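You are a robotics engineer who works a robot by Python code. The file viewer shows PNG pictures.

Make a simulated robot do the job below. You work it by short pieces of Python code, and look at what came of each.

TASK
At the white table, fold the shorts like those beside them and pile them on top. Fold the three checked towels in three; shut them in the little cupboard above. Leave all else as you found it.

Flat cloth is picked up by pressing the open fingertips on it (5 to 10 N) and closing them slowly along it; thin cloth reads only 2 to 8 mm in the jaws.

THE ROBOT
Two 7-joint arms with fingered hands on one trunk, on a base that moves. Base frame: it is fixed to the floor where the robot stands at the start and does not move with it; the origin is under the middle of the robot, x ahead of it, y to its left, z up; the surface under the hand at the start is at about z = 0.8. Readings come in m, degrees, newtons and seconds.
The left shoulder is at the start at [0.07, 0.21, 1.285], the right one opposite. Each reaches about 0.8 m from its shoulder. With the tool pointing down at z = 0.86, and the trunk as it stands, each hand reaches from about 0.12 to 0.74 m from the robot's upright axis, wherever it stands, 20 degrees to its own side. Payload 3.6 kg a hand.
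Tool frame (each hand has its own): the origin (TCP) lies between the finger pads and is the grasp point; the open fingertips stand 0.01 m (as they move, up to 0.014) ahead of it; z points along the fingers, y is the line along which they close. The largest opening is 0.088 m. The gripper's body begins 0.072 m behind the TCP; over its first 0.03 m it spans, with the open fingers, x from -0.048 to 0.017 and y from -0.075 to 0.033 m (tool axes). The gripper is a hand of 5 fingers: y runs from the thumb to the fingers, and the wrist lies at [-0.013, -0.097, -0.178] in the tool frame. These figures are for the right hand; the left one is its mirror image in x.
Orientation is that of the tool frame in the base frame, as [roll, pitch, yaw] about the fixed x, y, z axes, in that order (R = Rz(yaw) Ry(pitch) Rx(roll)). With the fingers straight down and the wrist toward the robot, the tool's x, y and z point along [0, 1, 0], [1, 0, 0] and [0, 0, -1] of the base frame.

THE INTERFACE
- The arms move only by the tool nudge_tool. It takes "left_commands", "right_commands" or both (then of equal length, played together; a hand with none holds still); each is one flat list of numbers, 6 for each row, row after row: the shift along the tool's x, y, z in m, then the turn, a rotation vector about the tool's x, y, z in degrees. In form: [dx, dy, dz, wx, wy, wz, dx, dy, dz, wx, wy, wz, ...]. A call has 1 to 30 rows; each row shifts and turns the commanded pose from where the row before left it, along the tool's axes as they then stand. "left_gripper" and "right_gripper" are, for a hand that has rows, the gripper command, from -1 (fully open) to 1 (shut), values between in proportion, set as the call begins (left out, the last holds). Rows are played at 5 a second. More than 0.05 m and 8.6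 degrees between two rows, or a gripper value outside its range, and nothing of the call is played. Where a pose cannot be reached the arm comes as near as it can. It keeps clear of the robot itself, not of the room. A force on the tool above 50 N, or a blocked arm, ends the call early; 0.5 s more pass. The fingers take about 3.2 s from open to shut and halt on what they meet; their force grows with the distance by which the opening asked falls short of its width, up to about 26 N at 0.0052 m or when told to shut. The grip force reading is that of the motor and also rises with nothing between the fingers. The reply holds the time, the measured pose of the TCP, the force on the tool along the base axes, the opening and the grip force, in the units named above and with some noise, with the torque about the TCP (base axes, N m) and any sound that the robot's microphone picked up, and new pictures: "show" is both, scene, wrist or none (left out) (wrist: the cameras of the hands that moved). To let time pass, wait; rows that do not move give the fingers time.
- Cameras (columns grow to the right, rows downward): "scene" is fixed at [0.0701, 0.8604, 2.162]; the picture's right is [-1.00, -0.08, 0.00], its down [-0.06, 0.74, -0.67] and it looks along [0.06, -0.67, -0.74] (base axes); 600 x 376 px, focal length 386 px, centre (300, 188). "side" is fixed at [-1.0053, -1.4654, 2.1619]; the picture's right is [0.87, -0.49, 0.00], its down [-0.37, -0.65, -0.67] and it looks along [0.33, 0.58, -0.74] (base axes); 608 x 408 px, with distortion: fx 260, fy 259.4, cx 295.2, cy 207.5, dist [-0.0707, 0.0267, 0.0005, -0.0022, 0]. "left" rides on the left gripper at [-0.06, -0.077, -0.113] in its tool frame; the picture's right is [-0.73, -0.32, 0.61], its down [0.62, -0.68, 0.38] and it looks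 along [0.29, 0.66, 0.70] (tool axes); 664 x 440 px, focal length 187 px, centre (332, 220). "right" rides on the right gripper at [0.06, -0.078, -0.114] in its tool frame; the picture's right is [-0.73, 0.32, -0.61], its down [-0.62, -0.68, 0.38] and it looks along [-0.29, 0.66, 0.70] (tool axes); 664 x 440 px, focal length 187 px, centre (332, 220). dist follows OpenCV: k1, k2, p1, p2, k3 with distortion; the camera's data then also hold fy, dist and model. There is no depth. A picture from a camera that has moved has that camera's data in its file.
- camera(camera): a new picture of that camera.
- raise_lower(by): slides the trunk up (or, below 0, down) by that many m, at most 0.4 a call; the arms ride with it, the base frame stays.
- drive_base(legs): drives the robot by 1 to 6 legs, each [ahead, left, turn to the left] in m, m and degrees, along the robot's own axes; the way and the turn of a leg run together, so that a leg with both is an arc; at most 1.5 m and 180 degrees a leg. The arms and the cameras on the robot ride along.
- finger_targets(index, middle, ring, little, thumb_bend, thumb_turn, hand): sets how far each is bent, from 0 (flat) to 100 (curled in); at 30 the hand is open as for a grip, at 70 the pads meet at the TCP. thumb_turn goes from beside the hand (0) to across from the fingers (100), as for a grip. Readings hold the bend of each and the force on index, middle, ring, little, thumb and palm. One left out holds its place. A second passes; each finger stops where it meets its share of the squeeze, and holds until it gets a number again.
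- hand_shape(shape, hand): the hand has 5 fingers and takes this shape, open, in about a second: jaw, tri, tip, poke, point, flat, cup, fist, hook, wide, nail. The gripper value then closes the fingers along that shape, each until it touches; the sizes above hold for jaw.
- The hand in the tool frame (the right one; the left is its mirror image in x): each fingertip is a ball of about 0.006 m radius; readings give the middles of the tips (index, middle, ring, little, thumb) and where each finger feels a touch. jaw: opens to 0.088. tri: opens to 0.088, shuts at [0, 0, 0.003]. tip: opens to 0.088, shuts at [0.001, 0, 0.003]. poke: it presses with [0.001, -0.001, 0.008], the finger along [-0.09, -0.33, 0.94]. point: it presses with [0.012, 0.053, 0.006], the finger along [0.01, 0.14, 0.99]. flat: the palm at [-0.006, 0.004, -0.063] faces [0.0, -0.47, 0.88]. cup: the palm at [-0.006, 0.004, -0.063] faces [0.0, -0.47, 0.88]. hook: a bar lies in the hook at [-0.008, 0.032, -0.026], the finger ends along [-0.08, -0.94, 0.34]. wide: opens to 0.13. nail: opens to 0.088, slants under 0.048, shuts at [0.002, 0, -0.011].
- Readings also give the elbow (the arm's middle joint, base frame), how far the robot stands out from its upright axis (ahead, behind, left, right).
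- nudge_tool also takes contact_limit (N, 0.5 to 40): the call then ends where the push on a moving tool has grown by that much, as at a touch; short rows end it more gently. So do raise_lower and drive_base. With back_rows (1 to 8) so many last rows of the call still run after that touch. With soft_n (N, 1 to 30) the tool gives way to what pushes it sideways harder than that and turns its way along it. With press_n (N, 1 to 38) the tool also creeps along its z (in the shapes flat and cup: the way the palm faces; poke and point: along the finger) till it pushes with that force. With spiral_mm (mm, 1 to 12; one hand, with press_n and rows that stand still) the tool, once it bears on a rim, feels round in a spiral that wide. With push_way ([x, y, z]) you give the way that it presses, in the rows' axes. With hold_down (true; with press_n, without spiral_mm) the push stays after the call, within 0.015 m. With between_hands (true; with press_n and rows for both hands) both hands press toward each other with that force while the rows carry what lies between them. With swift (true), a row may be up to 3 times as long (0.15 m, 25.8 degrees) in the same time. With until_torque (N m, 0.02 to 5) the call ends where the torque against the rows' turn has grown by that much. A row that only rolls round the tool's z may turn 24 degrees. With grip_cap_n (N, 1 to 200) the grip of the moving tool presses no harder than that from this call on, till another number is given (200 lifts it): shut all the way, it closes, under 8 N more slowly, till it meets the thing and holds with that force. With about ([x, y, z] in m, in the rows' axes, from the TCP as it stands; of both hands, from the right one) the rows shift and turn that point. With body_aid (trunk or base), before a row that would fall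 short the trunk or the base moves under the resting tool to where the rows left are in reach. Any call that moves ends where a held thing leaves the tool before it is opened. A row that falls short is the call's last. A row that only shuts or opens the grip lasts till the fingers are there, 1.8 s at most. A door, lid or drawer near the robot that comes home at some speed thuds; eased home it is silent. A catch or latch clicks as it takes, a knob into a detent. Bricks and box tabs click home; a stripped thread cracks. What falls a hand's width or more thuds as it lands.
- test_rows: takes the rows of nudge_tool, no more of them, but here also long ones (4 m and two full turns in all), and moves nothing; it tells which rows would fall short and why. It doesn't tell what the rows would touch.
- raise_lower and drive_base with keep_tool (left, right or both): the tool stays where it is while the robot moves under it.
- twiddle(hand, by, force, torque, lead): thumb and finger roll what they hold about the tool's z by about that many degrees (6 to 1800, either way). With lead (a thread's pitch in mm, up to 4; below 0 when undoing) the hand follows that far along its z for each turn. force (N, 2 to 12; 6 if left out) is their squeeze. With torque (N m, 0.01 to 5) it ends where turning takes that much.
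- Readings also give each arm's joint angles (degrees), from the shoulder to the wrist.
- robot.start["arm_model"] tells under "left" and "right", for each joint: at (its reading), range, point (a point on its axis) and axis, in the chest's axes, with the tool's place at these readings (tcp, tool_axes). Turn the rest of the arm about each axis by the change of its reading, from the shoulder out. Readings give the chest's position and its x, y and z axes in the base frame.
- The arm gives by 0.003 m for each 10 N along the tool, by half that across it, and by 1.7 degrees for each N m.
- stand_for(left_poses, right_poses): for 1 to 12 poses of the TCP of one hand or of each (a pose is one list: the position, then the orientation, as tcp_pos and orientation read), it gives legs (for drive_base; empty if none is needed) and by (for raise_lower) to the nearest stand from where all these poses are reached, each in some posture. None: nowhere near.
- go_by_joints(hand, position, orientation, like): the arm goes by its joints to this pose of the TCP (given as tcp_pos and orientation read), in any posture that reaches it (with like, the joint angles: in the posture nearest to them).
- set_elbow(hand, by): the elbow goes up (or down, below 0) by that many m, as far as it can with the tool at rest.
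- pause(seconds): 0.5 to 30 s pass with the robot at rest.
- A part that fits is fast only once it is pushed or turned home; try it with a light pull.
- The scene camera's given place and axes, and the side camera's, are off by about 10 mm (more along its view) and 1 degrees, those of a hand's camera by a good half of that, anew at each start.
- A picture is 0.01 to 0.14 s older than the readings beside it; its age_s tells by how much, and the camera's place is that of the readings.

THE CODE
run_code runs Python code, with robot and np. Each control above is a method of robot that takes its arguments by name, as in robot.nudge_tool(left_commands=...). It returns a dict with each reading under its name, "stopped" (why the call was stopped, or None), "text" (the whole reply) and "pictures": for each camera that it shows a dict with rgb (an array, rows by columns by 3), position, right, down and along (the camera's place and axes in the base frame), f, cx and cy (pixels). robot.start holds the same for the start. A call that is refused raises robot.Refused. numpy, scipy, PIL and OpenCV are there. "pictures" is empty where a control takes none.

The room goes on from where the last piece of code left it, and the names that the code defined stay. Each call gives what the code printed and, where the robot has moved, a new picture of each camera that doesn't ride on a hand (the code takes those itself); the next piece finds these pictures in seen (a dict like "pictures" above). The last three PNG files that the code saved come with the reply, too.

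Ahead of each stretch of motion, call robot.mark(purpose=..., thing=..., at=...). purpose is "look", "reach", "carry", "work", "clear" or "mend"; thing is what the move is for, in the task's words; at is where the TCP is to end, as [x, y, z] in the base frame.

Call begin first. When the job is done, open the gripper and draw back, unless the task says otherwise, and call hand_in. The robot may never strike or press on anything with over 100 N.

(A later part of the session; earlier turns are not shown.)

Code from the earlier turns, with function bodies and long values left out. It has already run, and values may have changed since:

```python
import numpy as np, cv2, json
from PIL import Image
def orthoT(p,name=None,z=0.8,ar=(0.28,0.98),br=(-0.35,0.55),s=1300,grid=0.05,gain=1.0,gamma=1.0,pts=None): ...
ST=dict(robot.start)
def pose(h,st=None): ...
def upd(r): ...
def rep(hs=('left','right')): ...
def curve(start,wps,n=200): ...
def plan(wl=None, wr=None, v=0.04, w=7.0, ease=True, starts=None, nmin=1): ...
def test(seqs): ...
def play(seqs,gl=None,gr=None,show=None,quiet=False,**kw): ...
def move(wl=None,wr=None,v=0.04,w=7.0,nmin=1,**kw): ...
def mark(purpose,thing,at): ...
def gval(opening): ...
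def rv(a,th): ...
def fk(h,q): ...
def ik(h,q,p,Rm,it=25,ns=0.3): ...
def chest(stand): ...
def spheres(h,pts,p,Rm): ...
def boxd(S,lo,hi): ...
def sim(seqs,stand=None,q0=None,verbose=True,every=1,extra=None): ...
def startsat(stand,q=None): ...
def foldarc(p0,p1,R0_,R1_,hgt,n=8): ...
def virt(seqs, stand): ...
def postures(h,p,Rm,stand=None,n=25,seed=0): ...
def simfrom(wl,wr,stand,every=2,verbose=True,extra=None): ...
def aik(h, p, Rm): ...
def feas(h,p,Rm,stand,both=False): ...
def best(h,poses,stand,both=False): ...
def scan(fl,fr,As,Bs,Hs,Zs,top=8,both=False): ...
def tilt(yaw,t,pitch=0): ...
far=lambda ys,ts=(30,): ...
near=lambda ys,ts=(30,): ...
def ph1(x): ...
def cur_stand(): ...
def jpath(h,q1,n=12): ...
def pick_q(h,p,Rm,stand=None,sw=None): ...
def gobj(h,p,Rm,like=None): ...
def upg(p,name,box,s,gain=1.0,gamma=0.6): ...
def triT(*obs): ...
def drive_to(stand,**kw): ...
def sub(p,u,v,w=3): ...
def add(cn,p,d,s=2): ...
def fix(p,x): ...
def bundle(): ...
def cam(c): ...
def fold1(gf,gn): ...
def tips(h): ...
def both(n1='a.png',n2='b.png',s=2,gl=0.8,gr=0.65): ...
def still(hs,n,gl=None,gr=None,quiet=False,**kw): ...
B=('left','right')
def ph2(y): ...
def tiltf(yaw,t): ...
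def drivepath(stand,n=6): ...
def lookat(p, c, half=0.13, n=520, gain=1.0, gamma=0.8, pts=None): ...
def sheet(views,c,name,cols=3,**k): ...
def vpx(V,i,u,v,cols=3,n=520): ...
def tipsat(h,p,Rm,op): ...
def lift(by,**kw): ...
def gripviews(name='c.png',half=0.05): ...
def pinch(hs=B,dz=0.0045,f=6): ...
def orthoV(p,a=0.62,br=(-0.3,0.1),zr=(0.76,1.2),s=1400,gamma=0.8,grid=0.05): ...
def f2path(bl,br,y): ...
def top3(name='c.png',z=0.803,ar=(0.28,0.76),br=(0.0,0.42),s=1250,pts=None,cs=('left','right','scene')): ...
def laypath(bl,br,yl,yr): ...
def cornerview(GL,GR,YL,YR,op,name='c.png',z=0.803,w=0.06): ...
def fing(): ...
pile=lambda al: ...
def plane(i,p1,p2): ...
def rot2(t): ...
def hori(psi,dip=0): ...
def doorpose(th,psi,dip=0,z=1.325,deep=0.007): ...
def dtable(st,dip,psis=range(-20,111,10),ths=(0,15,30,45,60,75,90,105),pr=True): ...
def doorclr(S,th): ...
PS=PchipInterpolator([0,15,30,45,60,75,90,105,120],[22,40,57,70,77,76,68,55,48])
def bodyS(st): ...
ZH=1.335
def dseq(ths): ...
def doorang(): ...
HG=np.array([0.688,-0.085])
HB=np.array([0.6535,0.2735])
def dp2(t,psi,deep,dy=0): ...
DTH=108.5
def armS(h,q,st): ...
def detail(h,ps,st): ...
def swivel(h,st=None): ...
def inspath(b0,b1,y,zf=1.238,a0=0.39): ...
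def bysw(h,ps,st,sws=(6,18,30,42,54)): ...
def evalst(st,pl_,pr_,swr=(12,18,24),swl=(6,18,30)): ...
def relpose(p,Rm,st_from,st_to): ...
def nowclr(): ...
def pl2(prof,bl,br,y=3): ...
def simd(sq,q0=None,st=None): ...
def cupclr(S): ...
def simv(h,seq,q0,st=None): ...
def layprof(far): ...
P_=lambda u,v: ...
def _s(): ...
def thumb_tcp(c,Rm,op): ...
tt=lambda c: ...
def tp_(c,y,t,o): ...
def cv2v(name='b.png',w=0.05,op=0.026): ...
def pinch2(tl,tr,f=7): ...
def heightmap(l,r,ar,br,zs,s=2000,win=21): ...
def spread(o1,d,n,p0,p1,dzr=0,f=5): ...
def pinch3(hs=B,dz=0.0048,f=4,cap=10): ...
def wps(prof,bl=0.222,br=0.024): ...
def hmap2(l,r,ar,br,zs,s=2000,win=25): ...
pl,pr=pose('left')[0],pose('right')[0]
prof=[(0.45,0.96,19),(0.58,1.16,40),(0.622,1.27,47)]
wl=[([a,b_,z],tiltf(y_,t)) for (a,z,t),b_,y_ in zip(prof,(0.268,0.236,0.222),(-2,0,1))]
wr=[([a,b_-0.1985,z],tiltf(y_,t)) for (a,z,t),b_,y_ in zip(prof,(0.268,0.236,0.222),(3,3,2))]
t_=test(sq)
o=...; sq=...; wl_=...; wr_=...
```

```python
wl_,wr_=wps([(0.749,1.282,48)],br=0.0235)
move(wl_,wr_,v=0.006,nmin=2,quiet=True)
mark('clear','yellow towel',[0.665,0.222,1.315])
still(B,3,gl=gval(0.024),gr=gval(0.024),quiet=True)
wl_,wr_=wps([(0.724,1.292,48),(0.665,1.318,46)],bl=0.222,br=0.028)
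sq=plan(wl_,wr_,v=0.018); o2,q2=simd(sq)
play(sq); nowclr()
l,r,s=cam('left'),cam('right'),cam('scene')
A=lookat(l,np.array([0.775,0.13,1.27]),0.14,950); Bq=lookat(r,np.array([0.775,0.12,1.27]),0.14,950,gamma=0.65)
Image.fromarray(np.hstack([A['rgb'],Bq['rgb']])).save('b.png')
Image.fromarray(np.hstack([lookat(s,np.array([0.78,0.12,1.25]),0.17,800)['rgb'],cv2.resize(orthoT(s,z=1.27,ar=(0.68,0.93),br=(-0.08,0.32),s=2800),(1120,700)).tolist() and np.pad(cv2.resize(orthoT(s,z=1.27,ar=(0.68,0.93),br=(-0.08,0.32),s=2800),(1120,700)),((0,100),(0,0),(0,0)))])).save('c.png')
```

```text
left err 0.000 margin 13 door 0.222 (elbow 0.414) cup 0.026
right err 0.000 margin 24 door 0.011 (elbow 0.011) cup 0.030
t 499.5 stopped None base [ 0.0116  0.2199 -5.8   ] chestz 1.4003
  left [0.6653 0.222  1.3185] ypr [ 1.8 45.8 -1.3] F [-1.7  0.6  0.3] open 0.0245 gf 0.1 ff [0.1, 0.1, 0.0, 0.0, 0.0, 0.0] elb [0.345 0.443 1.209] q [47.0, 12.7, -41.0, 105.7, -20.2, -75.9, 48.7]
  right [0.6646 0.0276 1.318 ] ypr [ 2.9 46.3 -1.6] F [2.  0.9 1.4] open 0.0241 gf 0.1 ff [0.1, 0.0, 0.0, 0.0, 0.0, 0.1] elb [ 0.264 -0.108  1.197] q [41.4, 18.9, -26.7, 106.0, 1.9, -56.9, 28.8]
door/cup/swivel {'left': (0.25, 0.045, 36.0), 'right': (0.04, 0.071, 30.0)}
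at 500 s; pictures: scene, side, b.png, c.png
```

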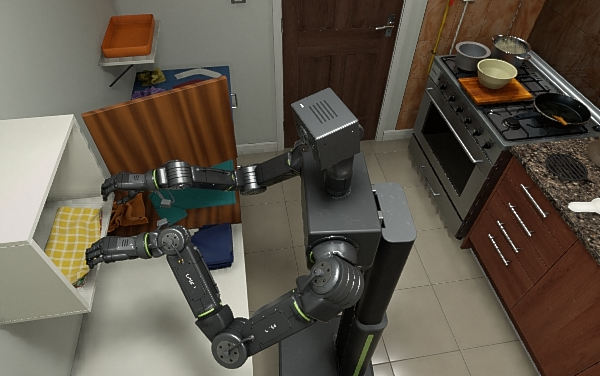

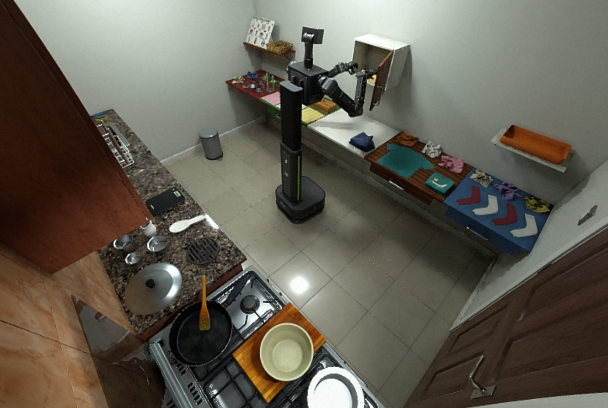

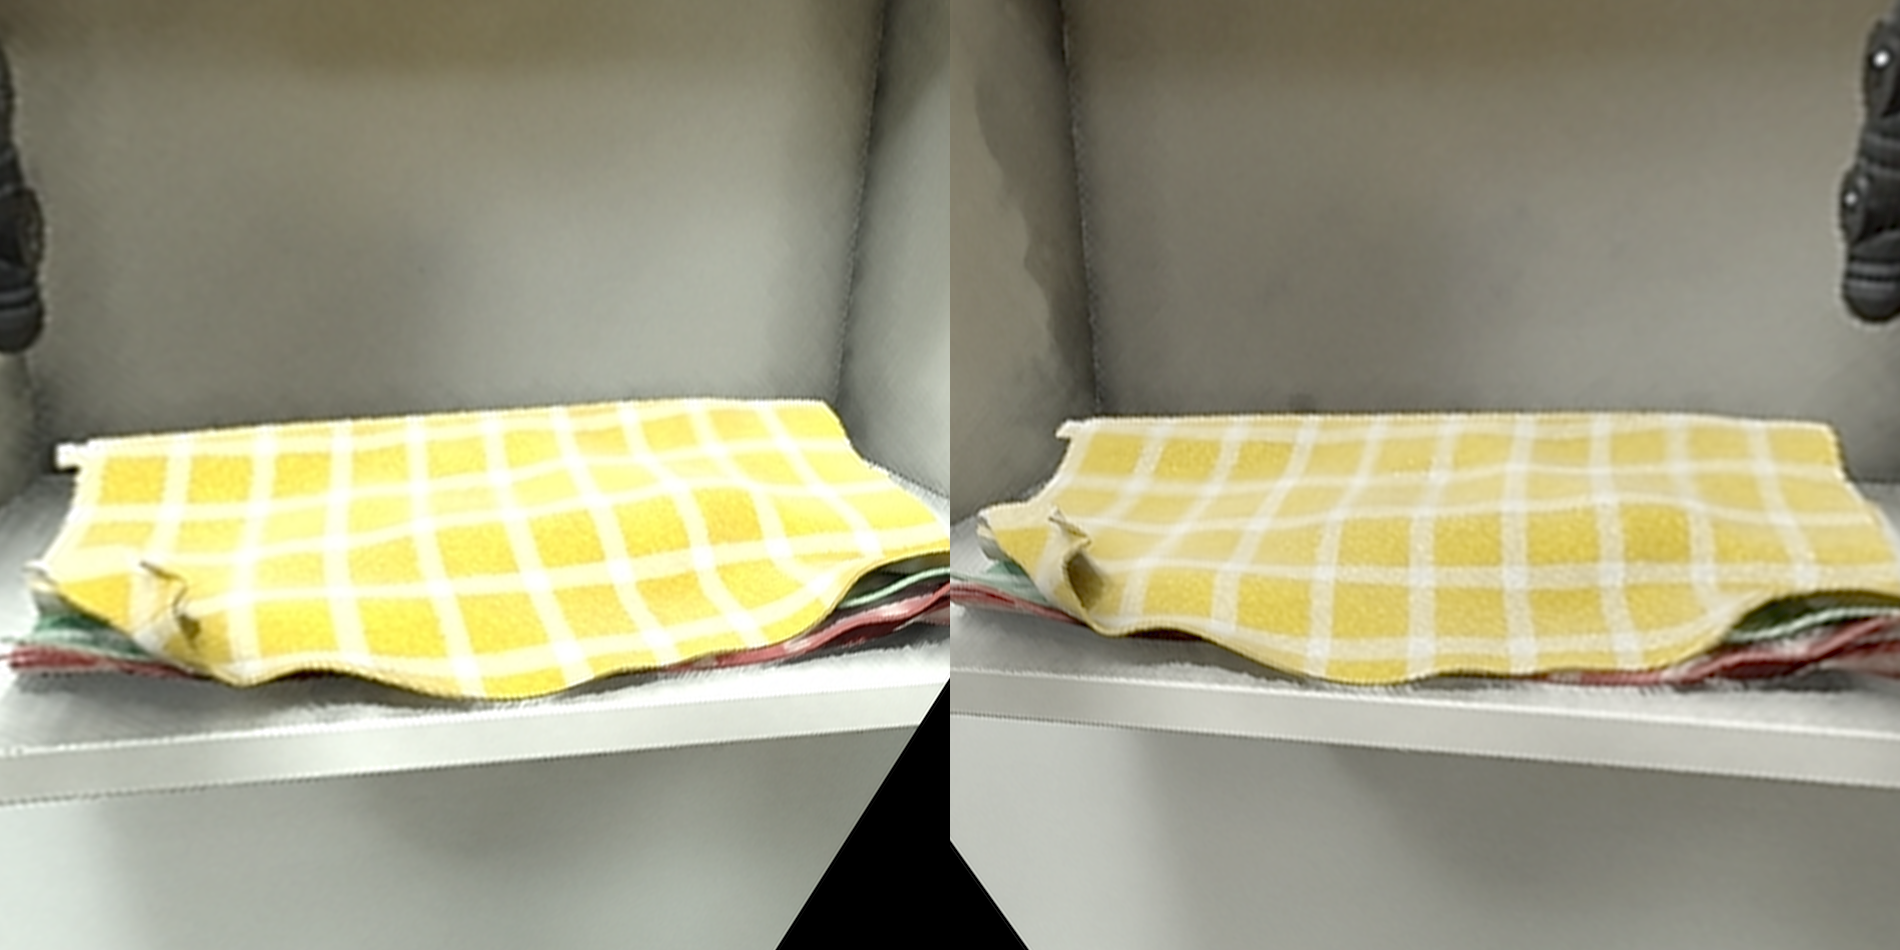

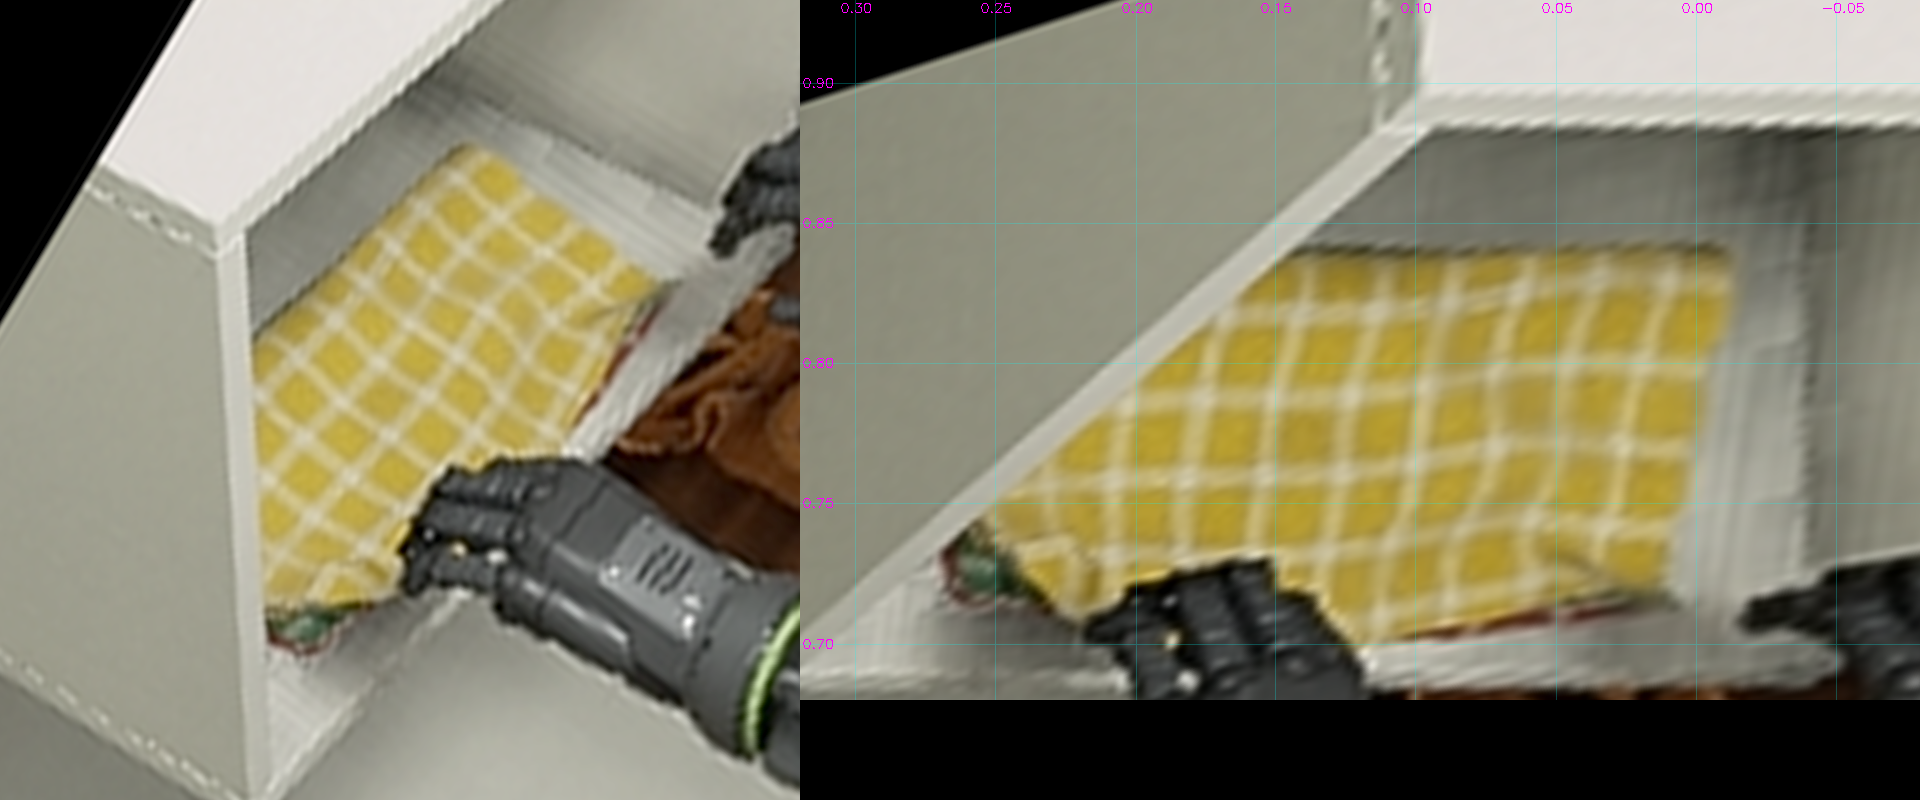

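```python
for n,(p1,p2) in dict(front=((472,692),(368,678)),front2=((565,685),(470,676)),front3=((362,668),(273,640)),tip=((141,563),(105,512)),lip=((235,685),(150,634)),ear=((30,565),(30,512)),farL=((60,448),(112,422)),farR=((826,402),(880,427))).items():
    print(n,triT((A,*p1),(Bq,*p2)))
A3=lookat(l,np.array([0.735,0.22,1.27]),0.045,900,gamma=0.9); B3=lookat(r,np.array([0.735,0.22,1.27]),0.045,900,gamma=0.6)
Image.fromarray(np.hstack([A3['rgb'],B3['rgb']])).save('b.png')
Image.fromarray(np.hstack([orthoT(p,z=1.238,ar=(0.68,0.78),br=(-0.04,0.30),s=2800,grid=0.02,gamma=g) for p,g in((l,0.9),(r,0.65))])).save('c.png')
```

```text
front (array([0.7179, 0.139 , 1.2323]), [[0.0, -0.8], [-0.2, 0.7]])
front2 (array([0.7231, 0.1144, 1.2306]), [[0.2, -5.6], [-1.1, 5.5]])
front3 (array([0.7234, 0.1651, 1.2381]), [[0.1, -1.5], [-0.3, 1.4]])
tip (array([0.7384, 0.2169, 1.264 ]), [[1.0, -7.5], [-1.6, 6.6]])
lip (array([0.7144, 0.1937, 1.2416]), [[0.5, -4.0], [-1.0, 3.5]])
ear (array([0.7493, 0.2465, 1.26  ]), [[0.6, -4.5], [-0.9, 3.9]])
farL (array([0.8198, 0.2589, 1.2721]), [[0.1, -2.0], [-0.2, 1.8]])
farR (array([ 0.8206, -0.0056,  1.2786]), [[-0.0, 0.3], [0.0, -0.4]])
at 500 s; pictures: b.png, c.png
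```

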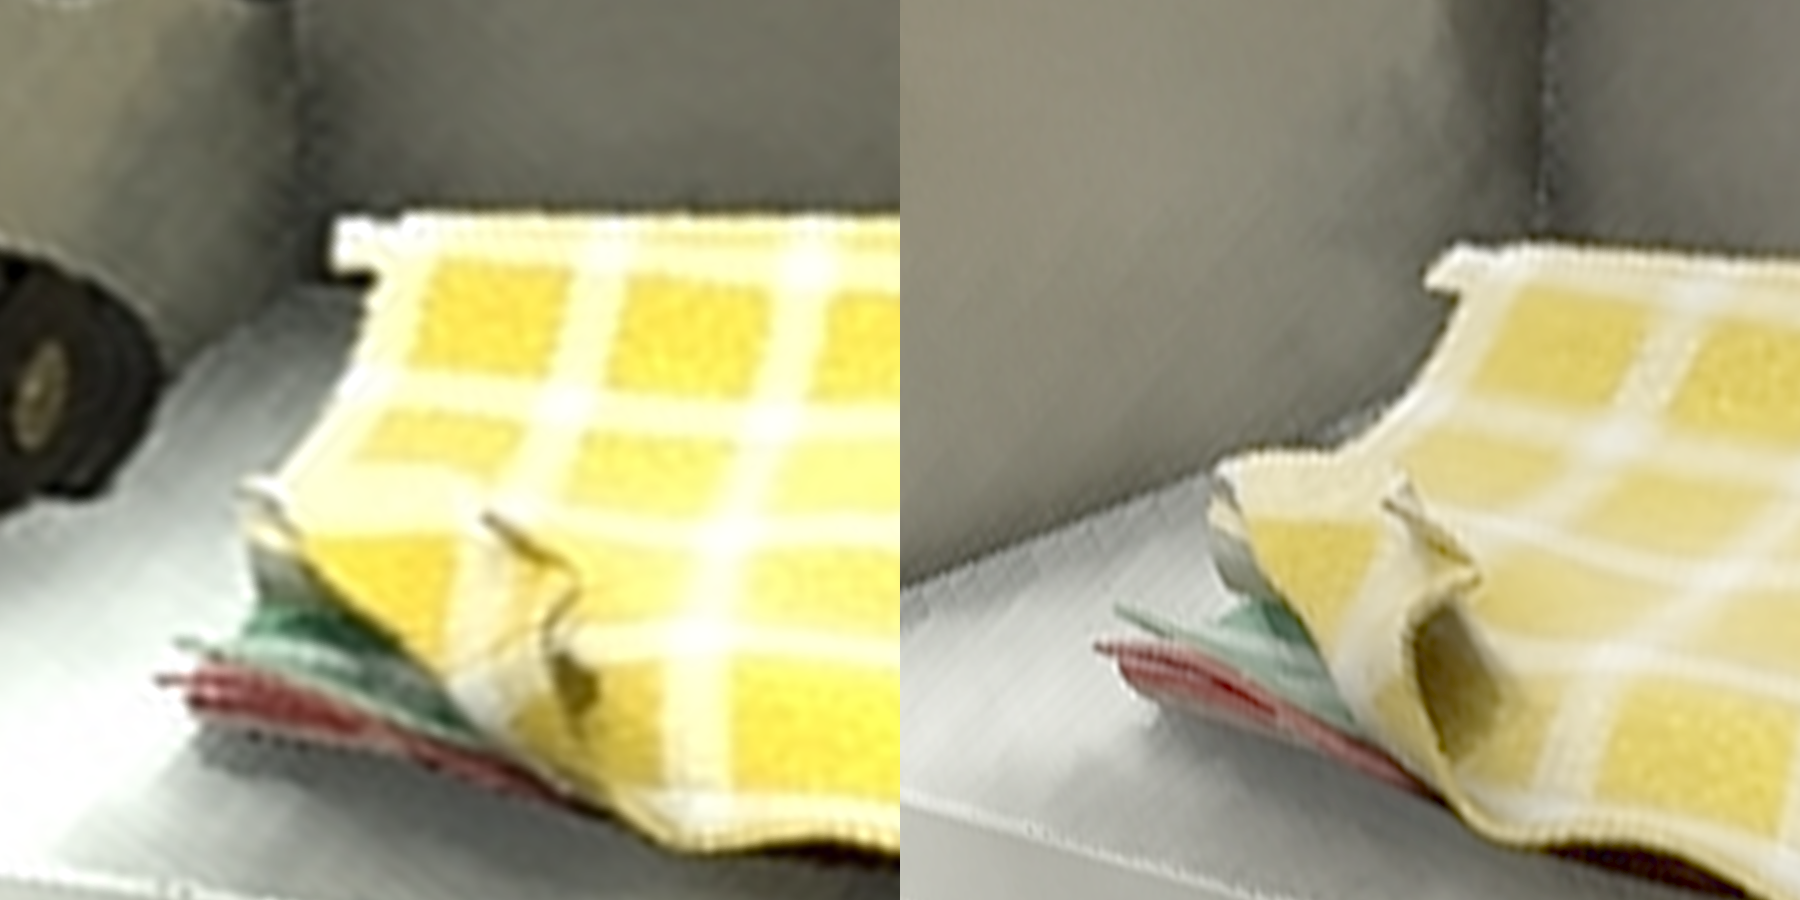

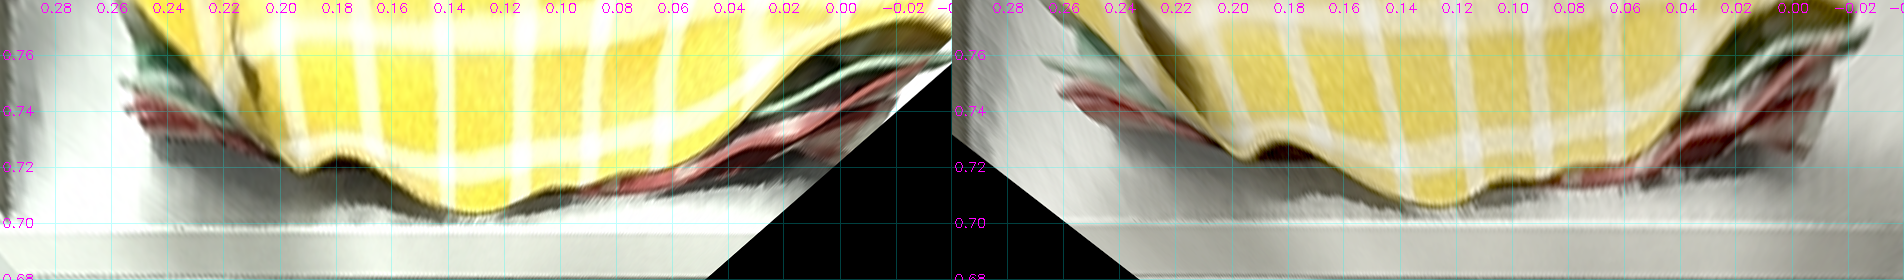

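```python
print(PS, [ (t,float(PS(t))) for t in (0,10,20,40,60,80,90,100,108.5)], DTH, HG, HB, ZH)
```

```text
<scipy.interpolate._cubic.PchipInterpolator object at 0x7f31a10d6580> [(0, 22.0), (10, 34.113227513227514), (20, 45.90652557319224), (40, 66.37283950617284), (60, 77.0), (80, 74.39623750734862), (90, 68.0), (100, 58.984832451499116), (108.5, 52.95343333333334)] 108.5 [ 0.688 -0.085] [0.6535 0.2735] 1.335
at 500 s; pictures: none, as the robot has not moved
```

```python
STD=[-0.107,0.316,-1.7,1.40]; QPRE=np.array([-57,78,52,73,1,49,171.])
st=cur_stand()
def jpath(h,q0,q1,st,qo=None,n=25):
    c,C=chest(st); o=[]
    for t in np.linspace(0,1,n):
        q=np.array(q0)*(1-t)+np.array(q1)*t; S=armS(h,q,st); far=S[6:]; fc=np.c_[(far[:,:3]-c)@C,far[:,3]]
        row=[doorclr(S,DTH),cupclr(S),boxd(S,[0.33,-2,0.6],[0.93,2,0.88]),boxd(fc,[-0.2,-0.13,-0.25],[0.14,0.13,0.08])]
        if qo is not None:
            A_=armS('left',np.array(qo),st); row.append((np.linalg.norm(A_[:,None,:3]-S[None,:,:3],axis=2)-A_[:,None,3]-S[None,:,3]).min())
        p=C@fk(h,q)[0]+c; o.append(row+list(p))
    return np.array(o)
for (a_,b_,z_,t_) in ((0.34,0.11,0.93,14),(0.36,0.08,1.0,22),(0.40,0.06,1.06,30),(0.44,0.05,1.12,36)):
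    wl=[([0.60,0.26,1.19],tiltf(0,36)),([0.44,0.42,0.98],tiltf(-8,20))]
    wr=[([0.585,0.045,1.20],tiltf(4,40)),([a_,b_,z_],tiltf(8,t_))]
    sq=plan(wl,wr,v=0.04); o,q=simd(sq)
    J=jpath('right',q['right'],QPRE,STD,q['left']); print((a_,b_,z_),'door %.3f cup %.3f table %.3f body %.3f arms %.3f'%tuple(J[:,:5].min(0)),'door(mid) %.3f'%J[:20,0].min(),np.round(q['right']))
    print(np.round(J[::4,5:],2).tolist())
```

```text
left err 0.000 margin 9 door 0.251 (elbow 0.433) cup 0.047
right err 0.000 margin 21 door 0.038 (elbow 0.038) cup 0.066
(0.34, 0.11, 0.93) door 0.030 cup 0.386 table 0.052 body 0.017 arms 0.195 door(mid) 0.060 [-18.  25. -41. 117. -30. -48.  46.]
[[0.23, 0.23, 0.93], [0.24, 0.11, 0.89], [0.25, -0.02, 0.9], [0.27, -0.14, 0.96], [0.29, -0.22, 1.06], [0.32, -0.27, 1.2], [0.34, -0.27, 1.33]]
left err 0.000 margin 9 door 0.251 (elbow 0.433) cup 0.048
right err 0.000 margin 15 door 0.039 (elbow 0.039) cup 0.065
(0.36, 0.08, 1.0) door 0.028 cup 0.386 table 0.080 body 0.010 arms 0.217 door(mid) 0.036 [-20.  30. -36. 129. -29. -48.  44.]
[[0.25, 0.2, 1.0], [0.27, 0.1, 0.96], [0.28, -0.01, 0.96], [0.29, -0.12, 1.0], [0.31, -0.2, 1.09], [0.33, -0.25, 1.21], [0.34, -0.27, 1.33]]
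left err 0.000 margin 9 door 0.250 (elbow 0.433) cup 0.048
right err 0.000 margin 10 door 0.039 (elbow 0.039) cup 0.064
(0.4, 0.06, 1.06) door 0.020 cup 0.384 table 0.123 body 0.032 arms 0.234 door(mid) 0.020 [-16.  31. -31. 134. -25. -47.  41.]
[[0.29, 0.18, 1.06], [0.31, 0.09, 1.02], [0.31, -0.01, 1.01], [0.32, -0.11, 1.04], [0.33, -0.19, 1.12], [0.34, -0.25, 1.22], [0.34, -0.27, 1.33]]
left err 0.000 margin 9 door 0.250 (elbow 0.432) cup 0.047
right err 0.000 margin 8 door 0.039 (elbow 0.039) cup 0.063
(0.44, 0.05, 1.12) door 0.012 cup 0.340 table 0.167 body 0.056 arms 0.253 door(mid) 0.012 [ -9.  30. -27. 136. -19. -50.  36.]
[[0.33, 0.18, 1.12], [0.35, 0.09, 1.07], [0.35, -0.02, 1.06], [0.35, -0.12, 1.08], [0.34, -0.2, 1.15], [0.34, -0.25, 1.24], [0.34, -0.27, 1.33]]
at 500 s; pictures: none, as the robot has not moved
```

```python
mark('reach','cupboard door',[0.3615,-0.229,1.334])
wl=[([0.60,0.26,1.19],tiltf(0,36)),([0.44,0.42,0.97],tiltf(-8,18))]
wr=[([0.585,0.045,1.20],tiltf(4,40)),([0.33,0.105,0.915],tiltf(8,12))]
sq=plan(wl,wr,v=0.04); o,q=simd(sq); res,q=sim(sq,extra=pile); t_=test(sq); print(t_[:30])
if t_.startswith('every') and o[:,[2,4,7,9]].min()>0.025 and res[:,6].min()>0.03:
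    play(sq,gr=gval(0.036))
    r_=drive_to(STD); print(r_['stopped']); rep(B)
    J=jpath('right',ST['right_joint angles'],QPRE,cur_stand(),ST['left_joint angles']); print('door %.3f cup %.3f table %.3f body %.3f arms %.3f'%tuple(J[:,:5].min(0)),'door(mid) %.3f'%J[:20,0].min())
    s,sd=cam('scene'),cam('side')
    hb=np.r_[HG+rot2(108.5)@(HB-HG),1.325]; print(hb)
    pts=[hb+[0,0,0.06],hb-[0,0,0.06],np.r_[HG+rot2(108.5)@(np.array([0.70,0.312])-HG),1.542],np.r_[HG+rot2(108.5)@(np.array([0.70,0.312])-HG),1.22]]
    Image.fromarray(np.hstack([lookat(s,hb,0.25,800,pts=pts)['rgb'],lookat(sd,hb,0.25,800,pts=pts,gamma=0.6)['rgb']])).save('b.png')
    both('a.png','c.png')
```

```text
left err 0.000 margin 9 door 0.251 (elbow 0.433) cup 0.047
right err 0.000 margin 21 door 0.038 (elbow 0.038) cup 0.066
 err 0.000 margin 9 arms 0.039 cup -0.001 body 0.021 table 0.173 extra 0.100 | qL [-23.  35. -15. 120. -11. -41.  43.] qR [-18.  26. -41. 116. -29. -47.  48.]
every row is in reach
left fin
t 504.0 stopped None base [ 0.0116  0.2199 -5.8   ] chestz 1.4005
  left [0.4411 0.4212 0.9703] ypr [-8.6 17.6  2.6] F [ 0.  -0.6  0.9] open 0.0245 gf 0.0 ff [0.0, 0.1, 0.1, 0.1, 0.1, 0.1] elb [0.076 0.629 1.177] q [-19.1, 44.2, -22.7, 120.3, -16.3, -43.3, 56.6]
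  right [0.3294 0.1035 0.9152] ypr [ 8.2 11.7 -1.8] F [0.7 0.6 0.4] open 0.0353 gf 0.1 ff [0.0, 0.0, 0.0, 0.0, 0.0, 0.0] elb [-0.029 -0.098  1.123] q [-20.0, 24.0, -38.9, 115.9, -28.4, -46.4, 44.1]
None
t 506.2 stopped None base [-0.1035  0.3197 -2.1   ] chestz 1.4005
  left [0.3083 0.5486 0.9699] ypr [-4.6 17.6  2.7] F [-0.  -0.1 -0.5] open 0.0245 gf 0.0 ff [0.0, 0.0, 0.0, 0.1, 0.1, 0.0] elb [-0.07   0.731  1.176] q [-19.1, 44.1, -22.7, 120.3, -16.4, -43.2, 56.6]
  right [0.2193 0.2237 0.9154] ypr [12.2 11.6 -1.8] F [0.3 0.1 0.3] open 0.0353 gf 0.1 ff [0.1, 0.0, 0.1, 0.1, 0.0, 0.1] elb [-0.124 -0.002  1.123] q [-20.0, 24.1, -38.9, 116.0, -28.3, -46.4, 44.1]
door 0.029 cup 0.386 table 0.056 body 0.023 arms 0.206 door(mid) 0.061
[ 0.359  -0.2315  1.325 ]
at 506 s; pictures: scene, side, b.png, a.png, c.png
```

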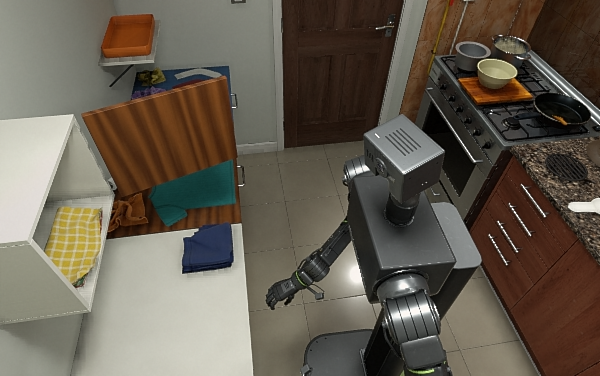

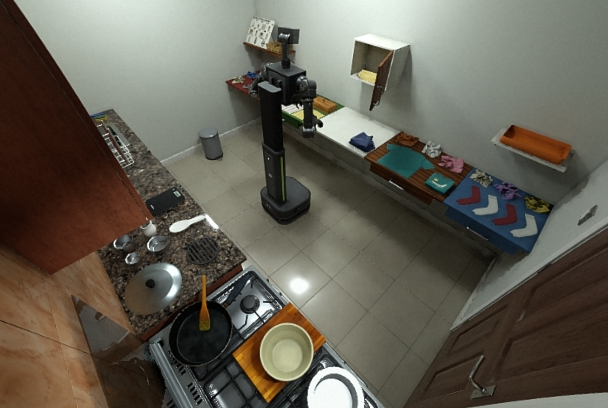

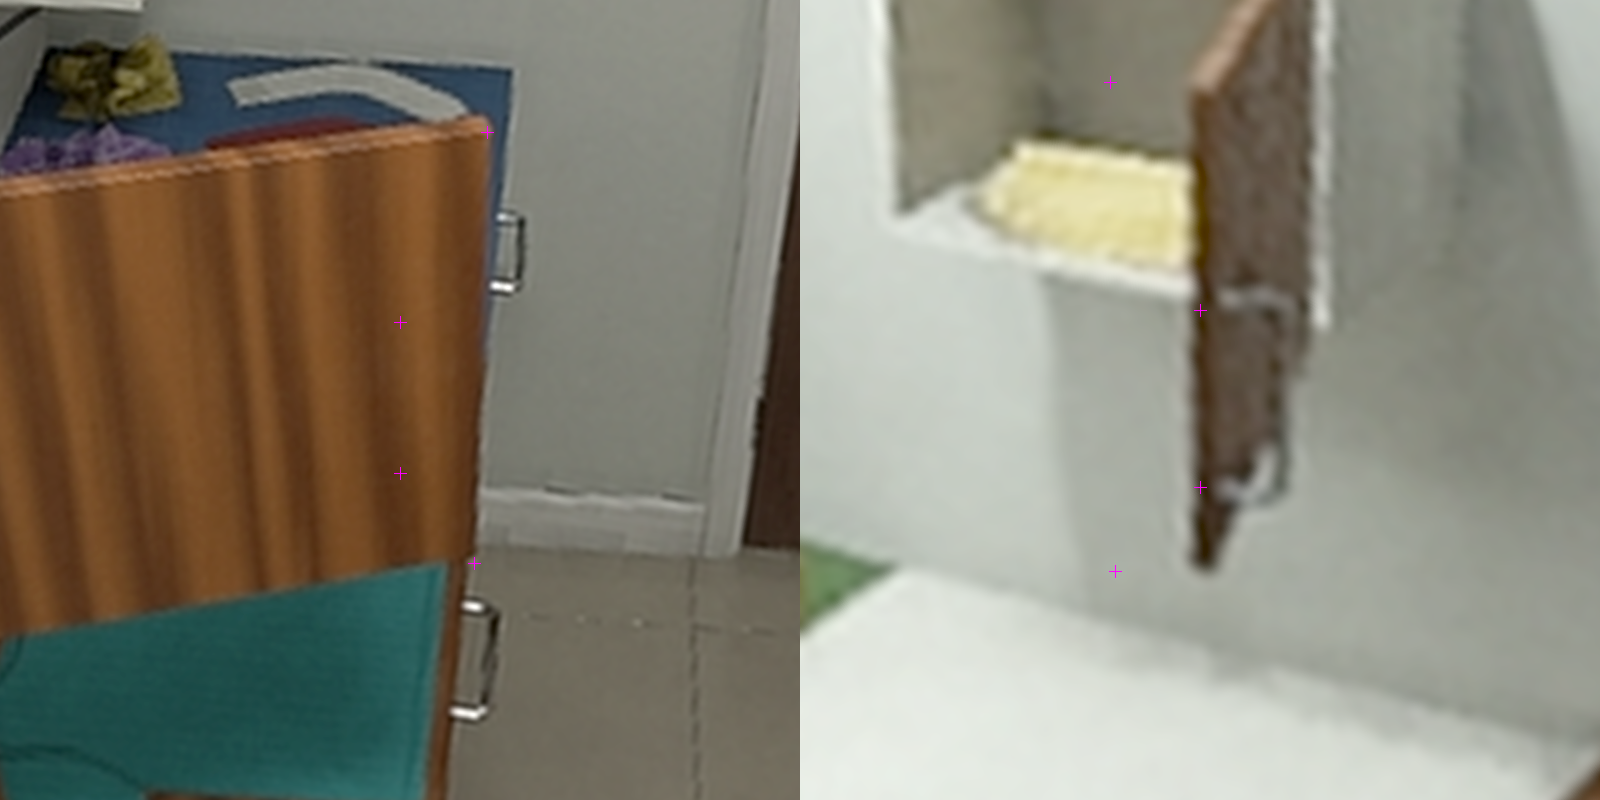

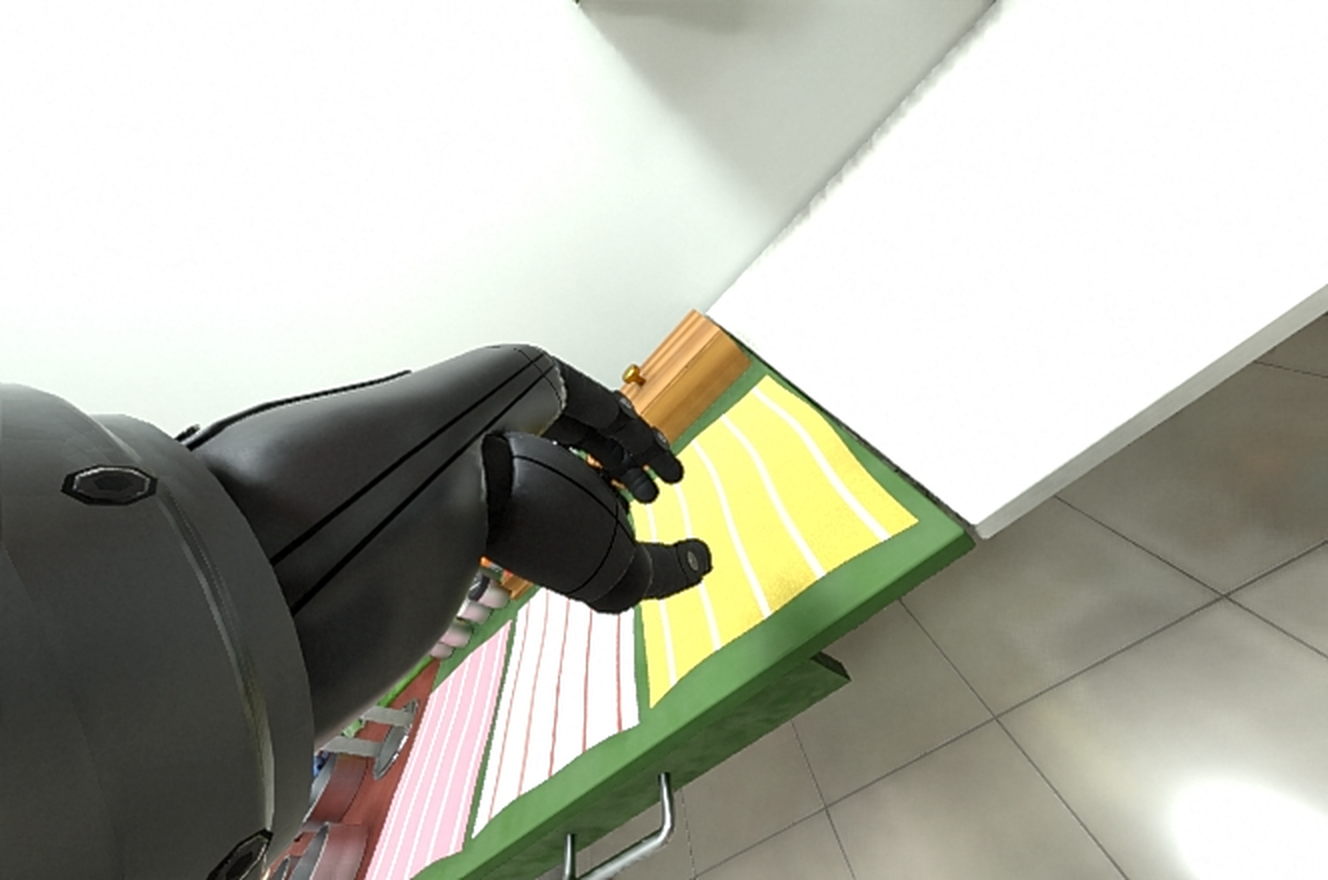

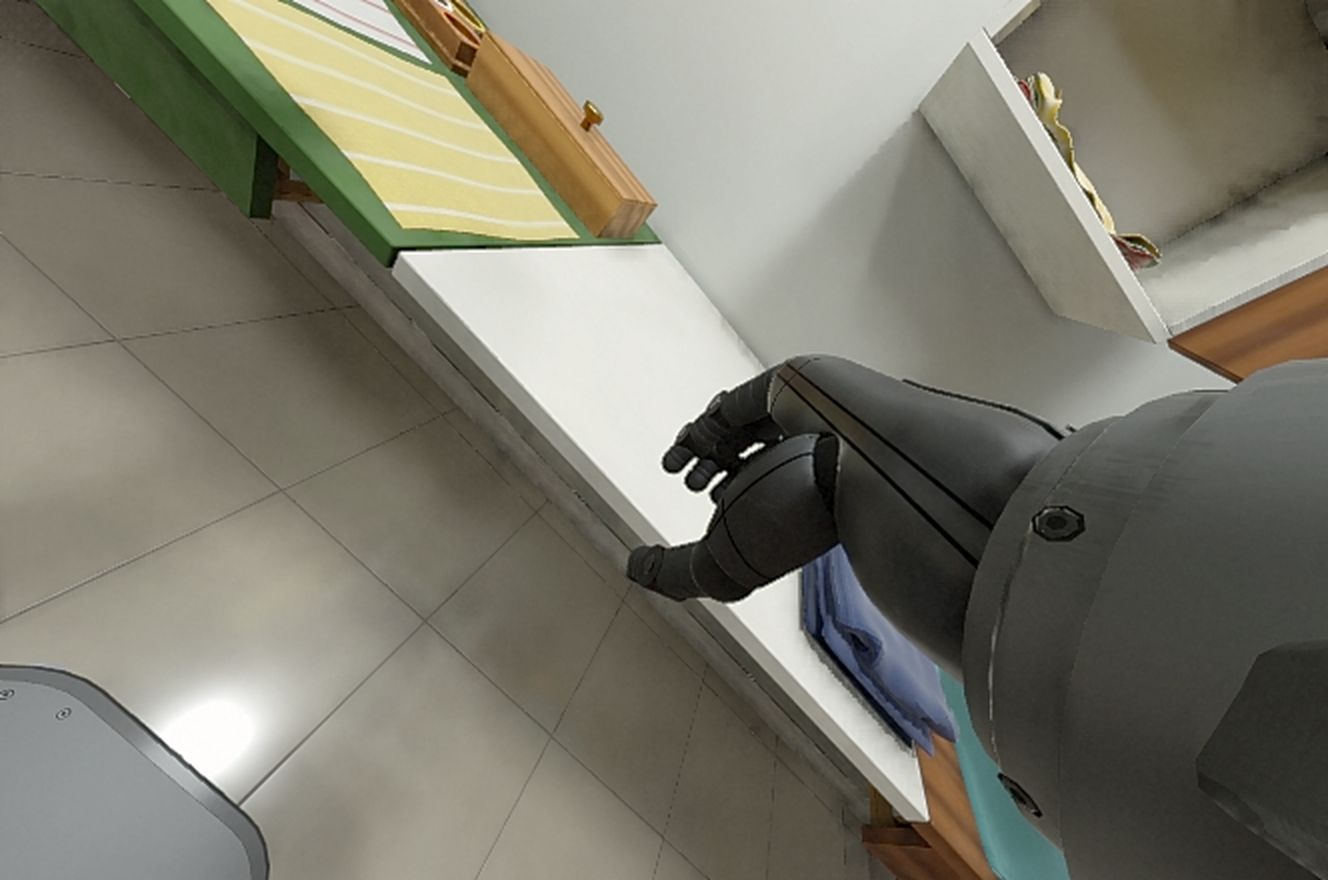

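```python
Rg=hori(58); pg=np.array([0.3615,-0.229,1.334]); ppre=pg-0.044*Rg[:,2]
print(ppre, best('right',[(ppre,Rg),(pg,Rg)],cur_stand(),both=True))
r_=gobj('right',ppre,Rg,like=QPRE); print(r_['stopped']); rep(('right',))
r=cam('right'); hb=np.r_[HG+rot2(108.5)@(HB-HG),1.334]
pts=[hb+[0,0,dz] for dz in (-0.05,-0.025,0,0.025,0.05)]
Image.fromarray(np.hstack([lookat(r,hb,0.07,900,pts=pts,gamma=0.6)['rgb'],lookat(cam('side'),hb,0.2,900,gamma=0.6)['rgb']])).save('b.png')
```

```text
[ 0.3382 -0.2663  1.334 ] 21.893995473094044
code233:3: UserWarning: Gimbal lock detected. Setting third angle to zero since it is not possible to uniquely determine all angles.
  r_=gobj('right',ppre,Rg,like=QPRE); print(r_['stopped']); rep(('right',))
None
t 509.5 stopped None base [-0.1034  0.3197 -2.1   ] chestz 1.4004
  right [ 0.338  -0.2663  1.3334] ypr [-32.1  -0.   90. ] F [ 4.4 -3.1 -1.8] open 0.0353 gf 0.0 ff [0.0, 0.0, 0.1, 0.0, 0.1, 0.0] elb [-0.079 -0.2    1.363] q [-56.9, 78.1, 51.5, 72.8, 2.0, 50.0, 169.9]
at 510 s; pictures: scene, side, b.png
```

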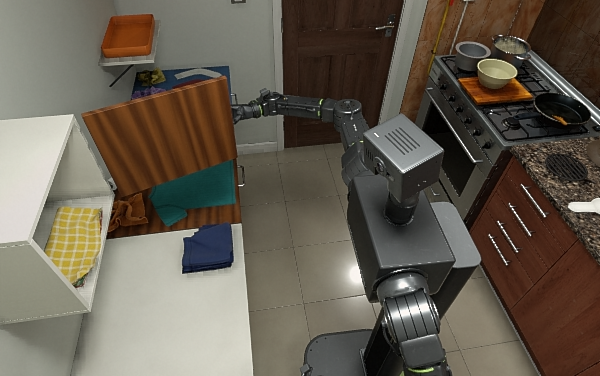

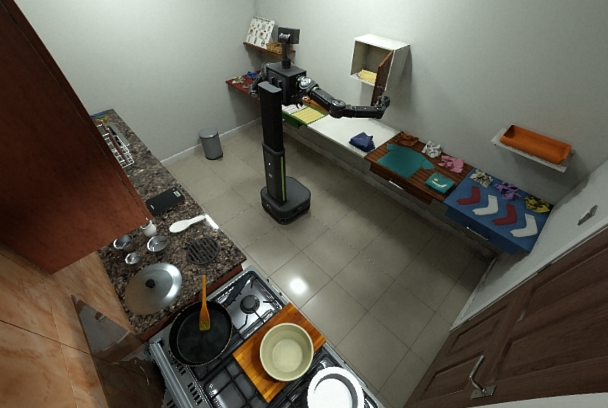

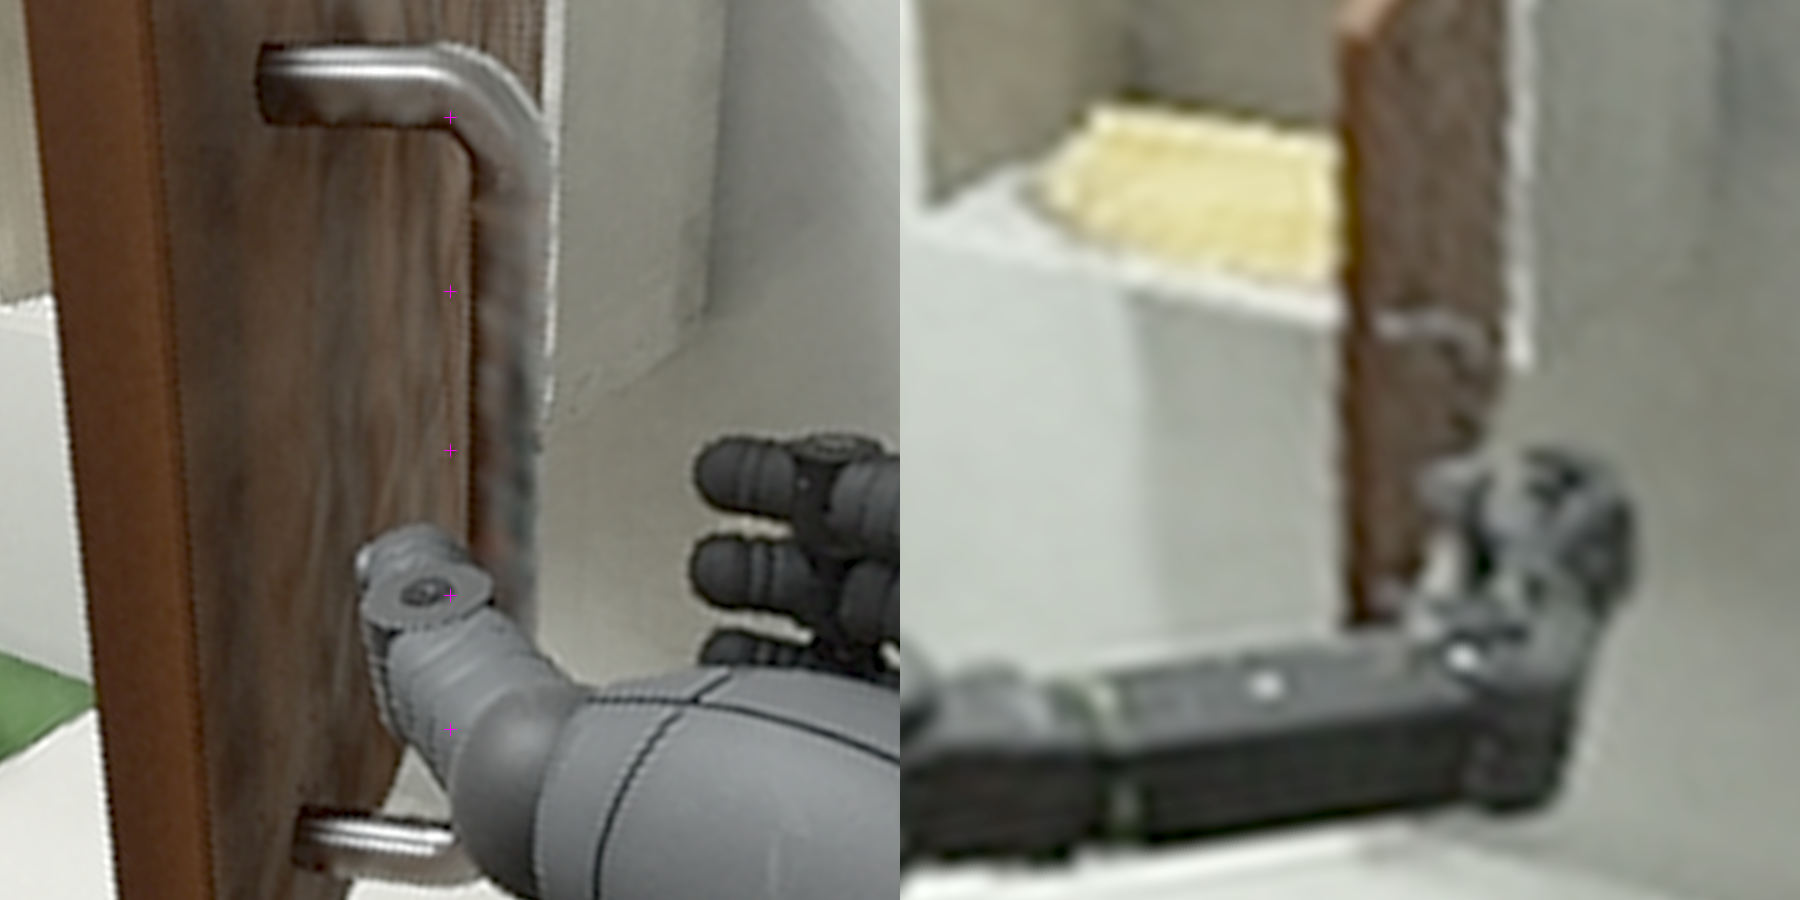

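```python
F0=np.array(ST['right_force']); 
bar=np.array([0.361,-0.239,1.334]); pg=bar+0.008*Rg[:,2]
sq=plan(None,[(bar-0.018*Rg[:,2],Rg),(pg,Rg)],v=0.01); print(test(sq)[:30])
play(sq,gr=gval(0.027),contact_limit=5)
r=cam('right'); print(np.round(np.array(ST['right_force'])-F0,1))
Image.fromarray(lookat(r,pg,0.05,900,gamma=0.6)['rgb']).save('b.png')
```

```text
every row is in reach
right fi
t 512.0 stopped None base [-0.1034  0.3197 -2.1   ] chestz 1.4003
  right [ 0.3654 -0.2319  1.3342] ypr [-32.1  -0.   90. ] F [ 3.3 -3.3 -1.7] open 0.0283 gf 0.1 ff [0.0, 0.1, 0.1, 0.1, 0.1, 0.1] elb [-0.073 -0.2    1.361] q [-52.0, 78.8, 46.7, 79.5, 2.0, 42.1, 169.5]
[-1.  -0.5  0.1]
at 512 s; pictures: scene, side, b.png
```

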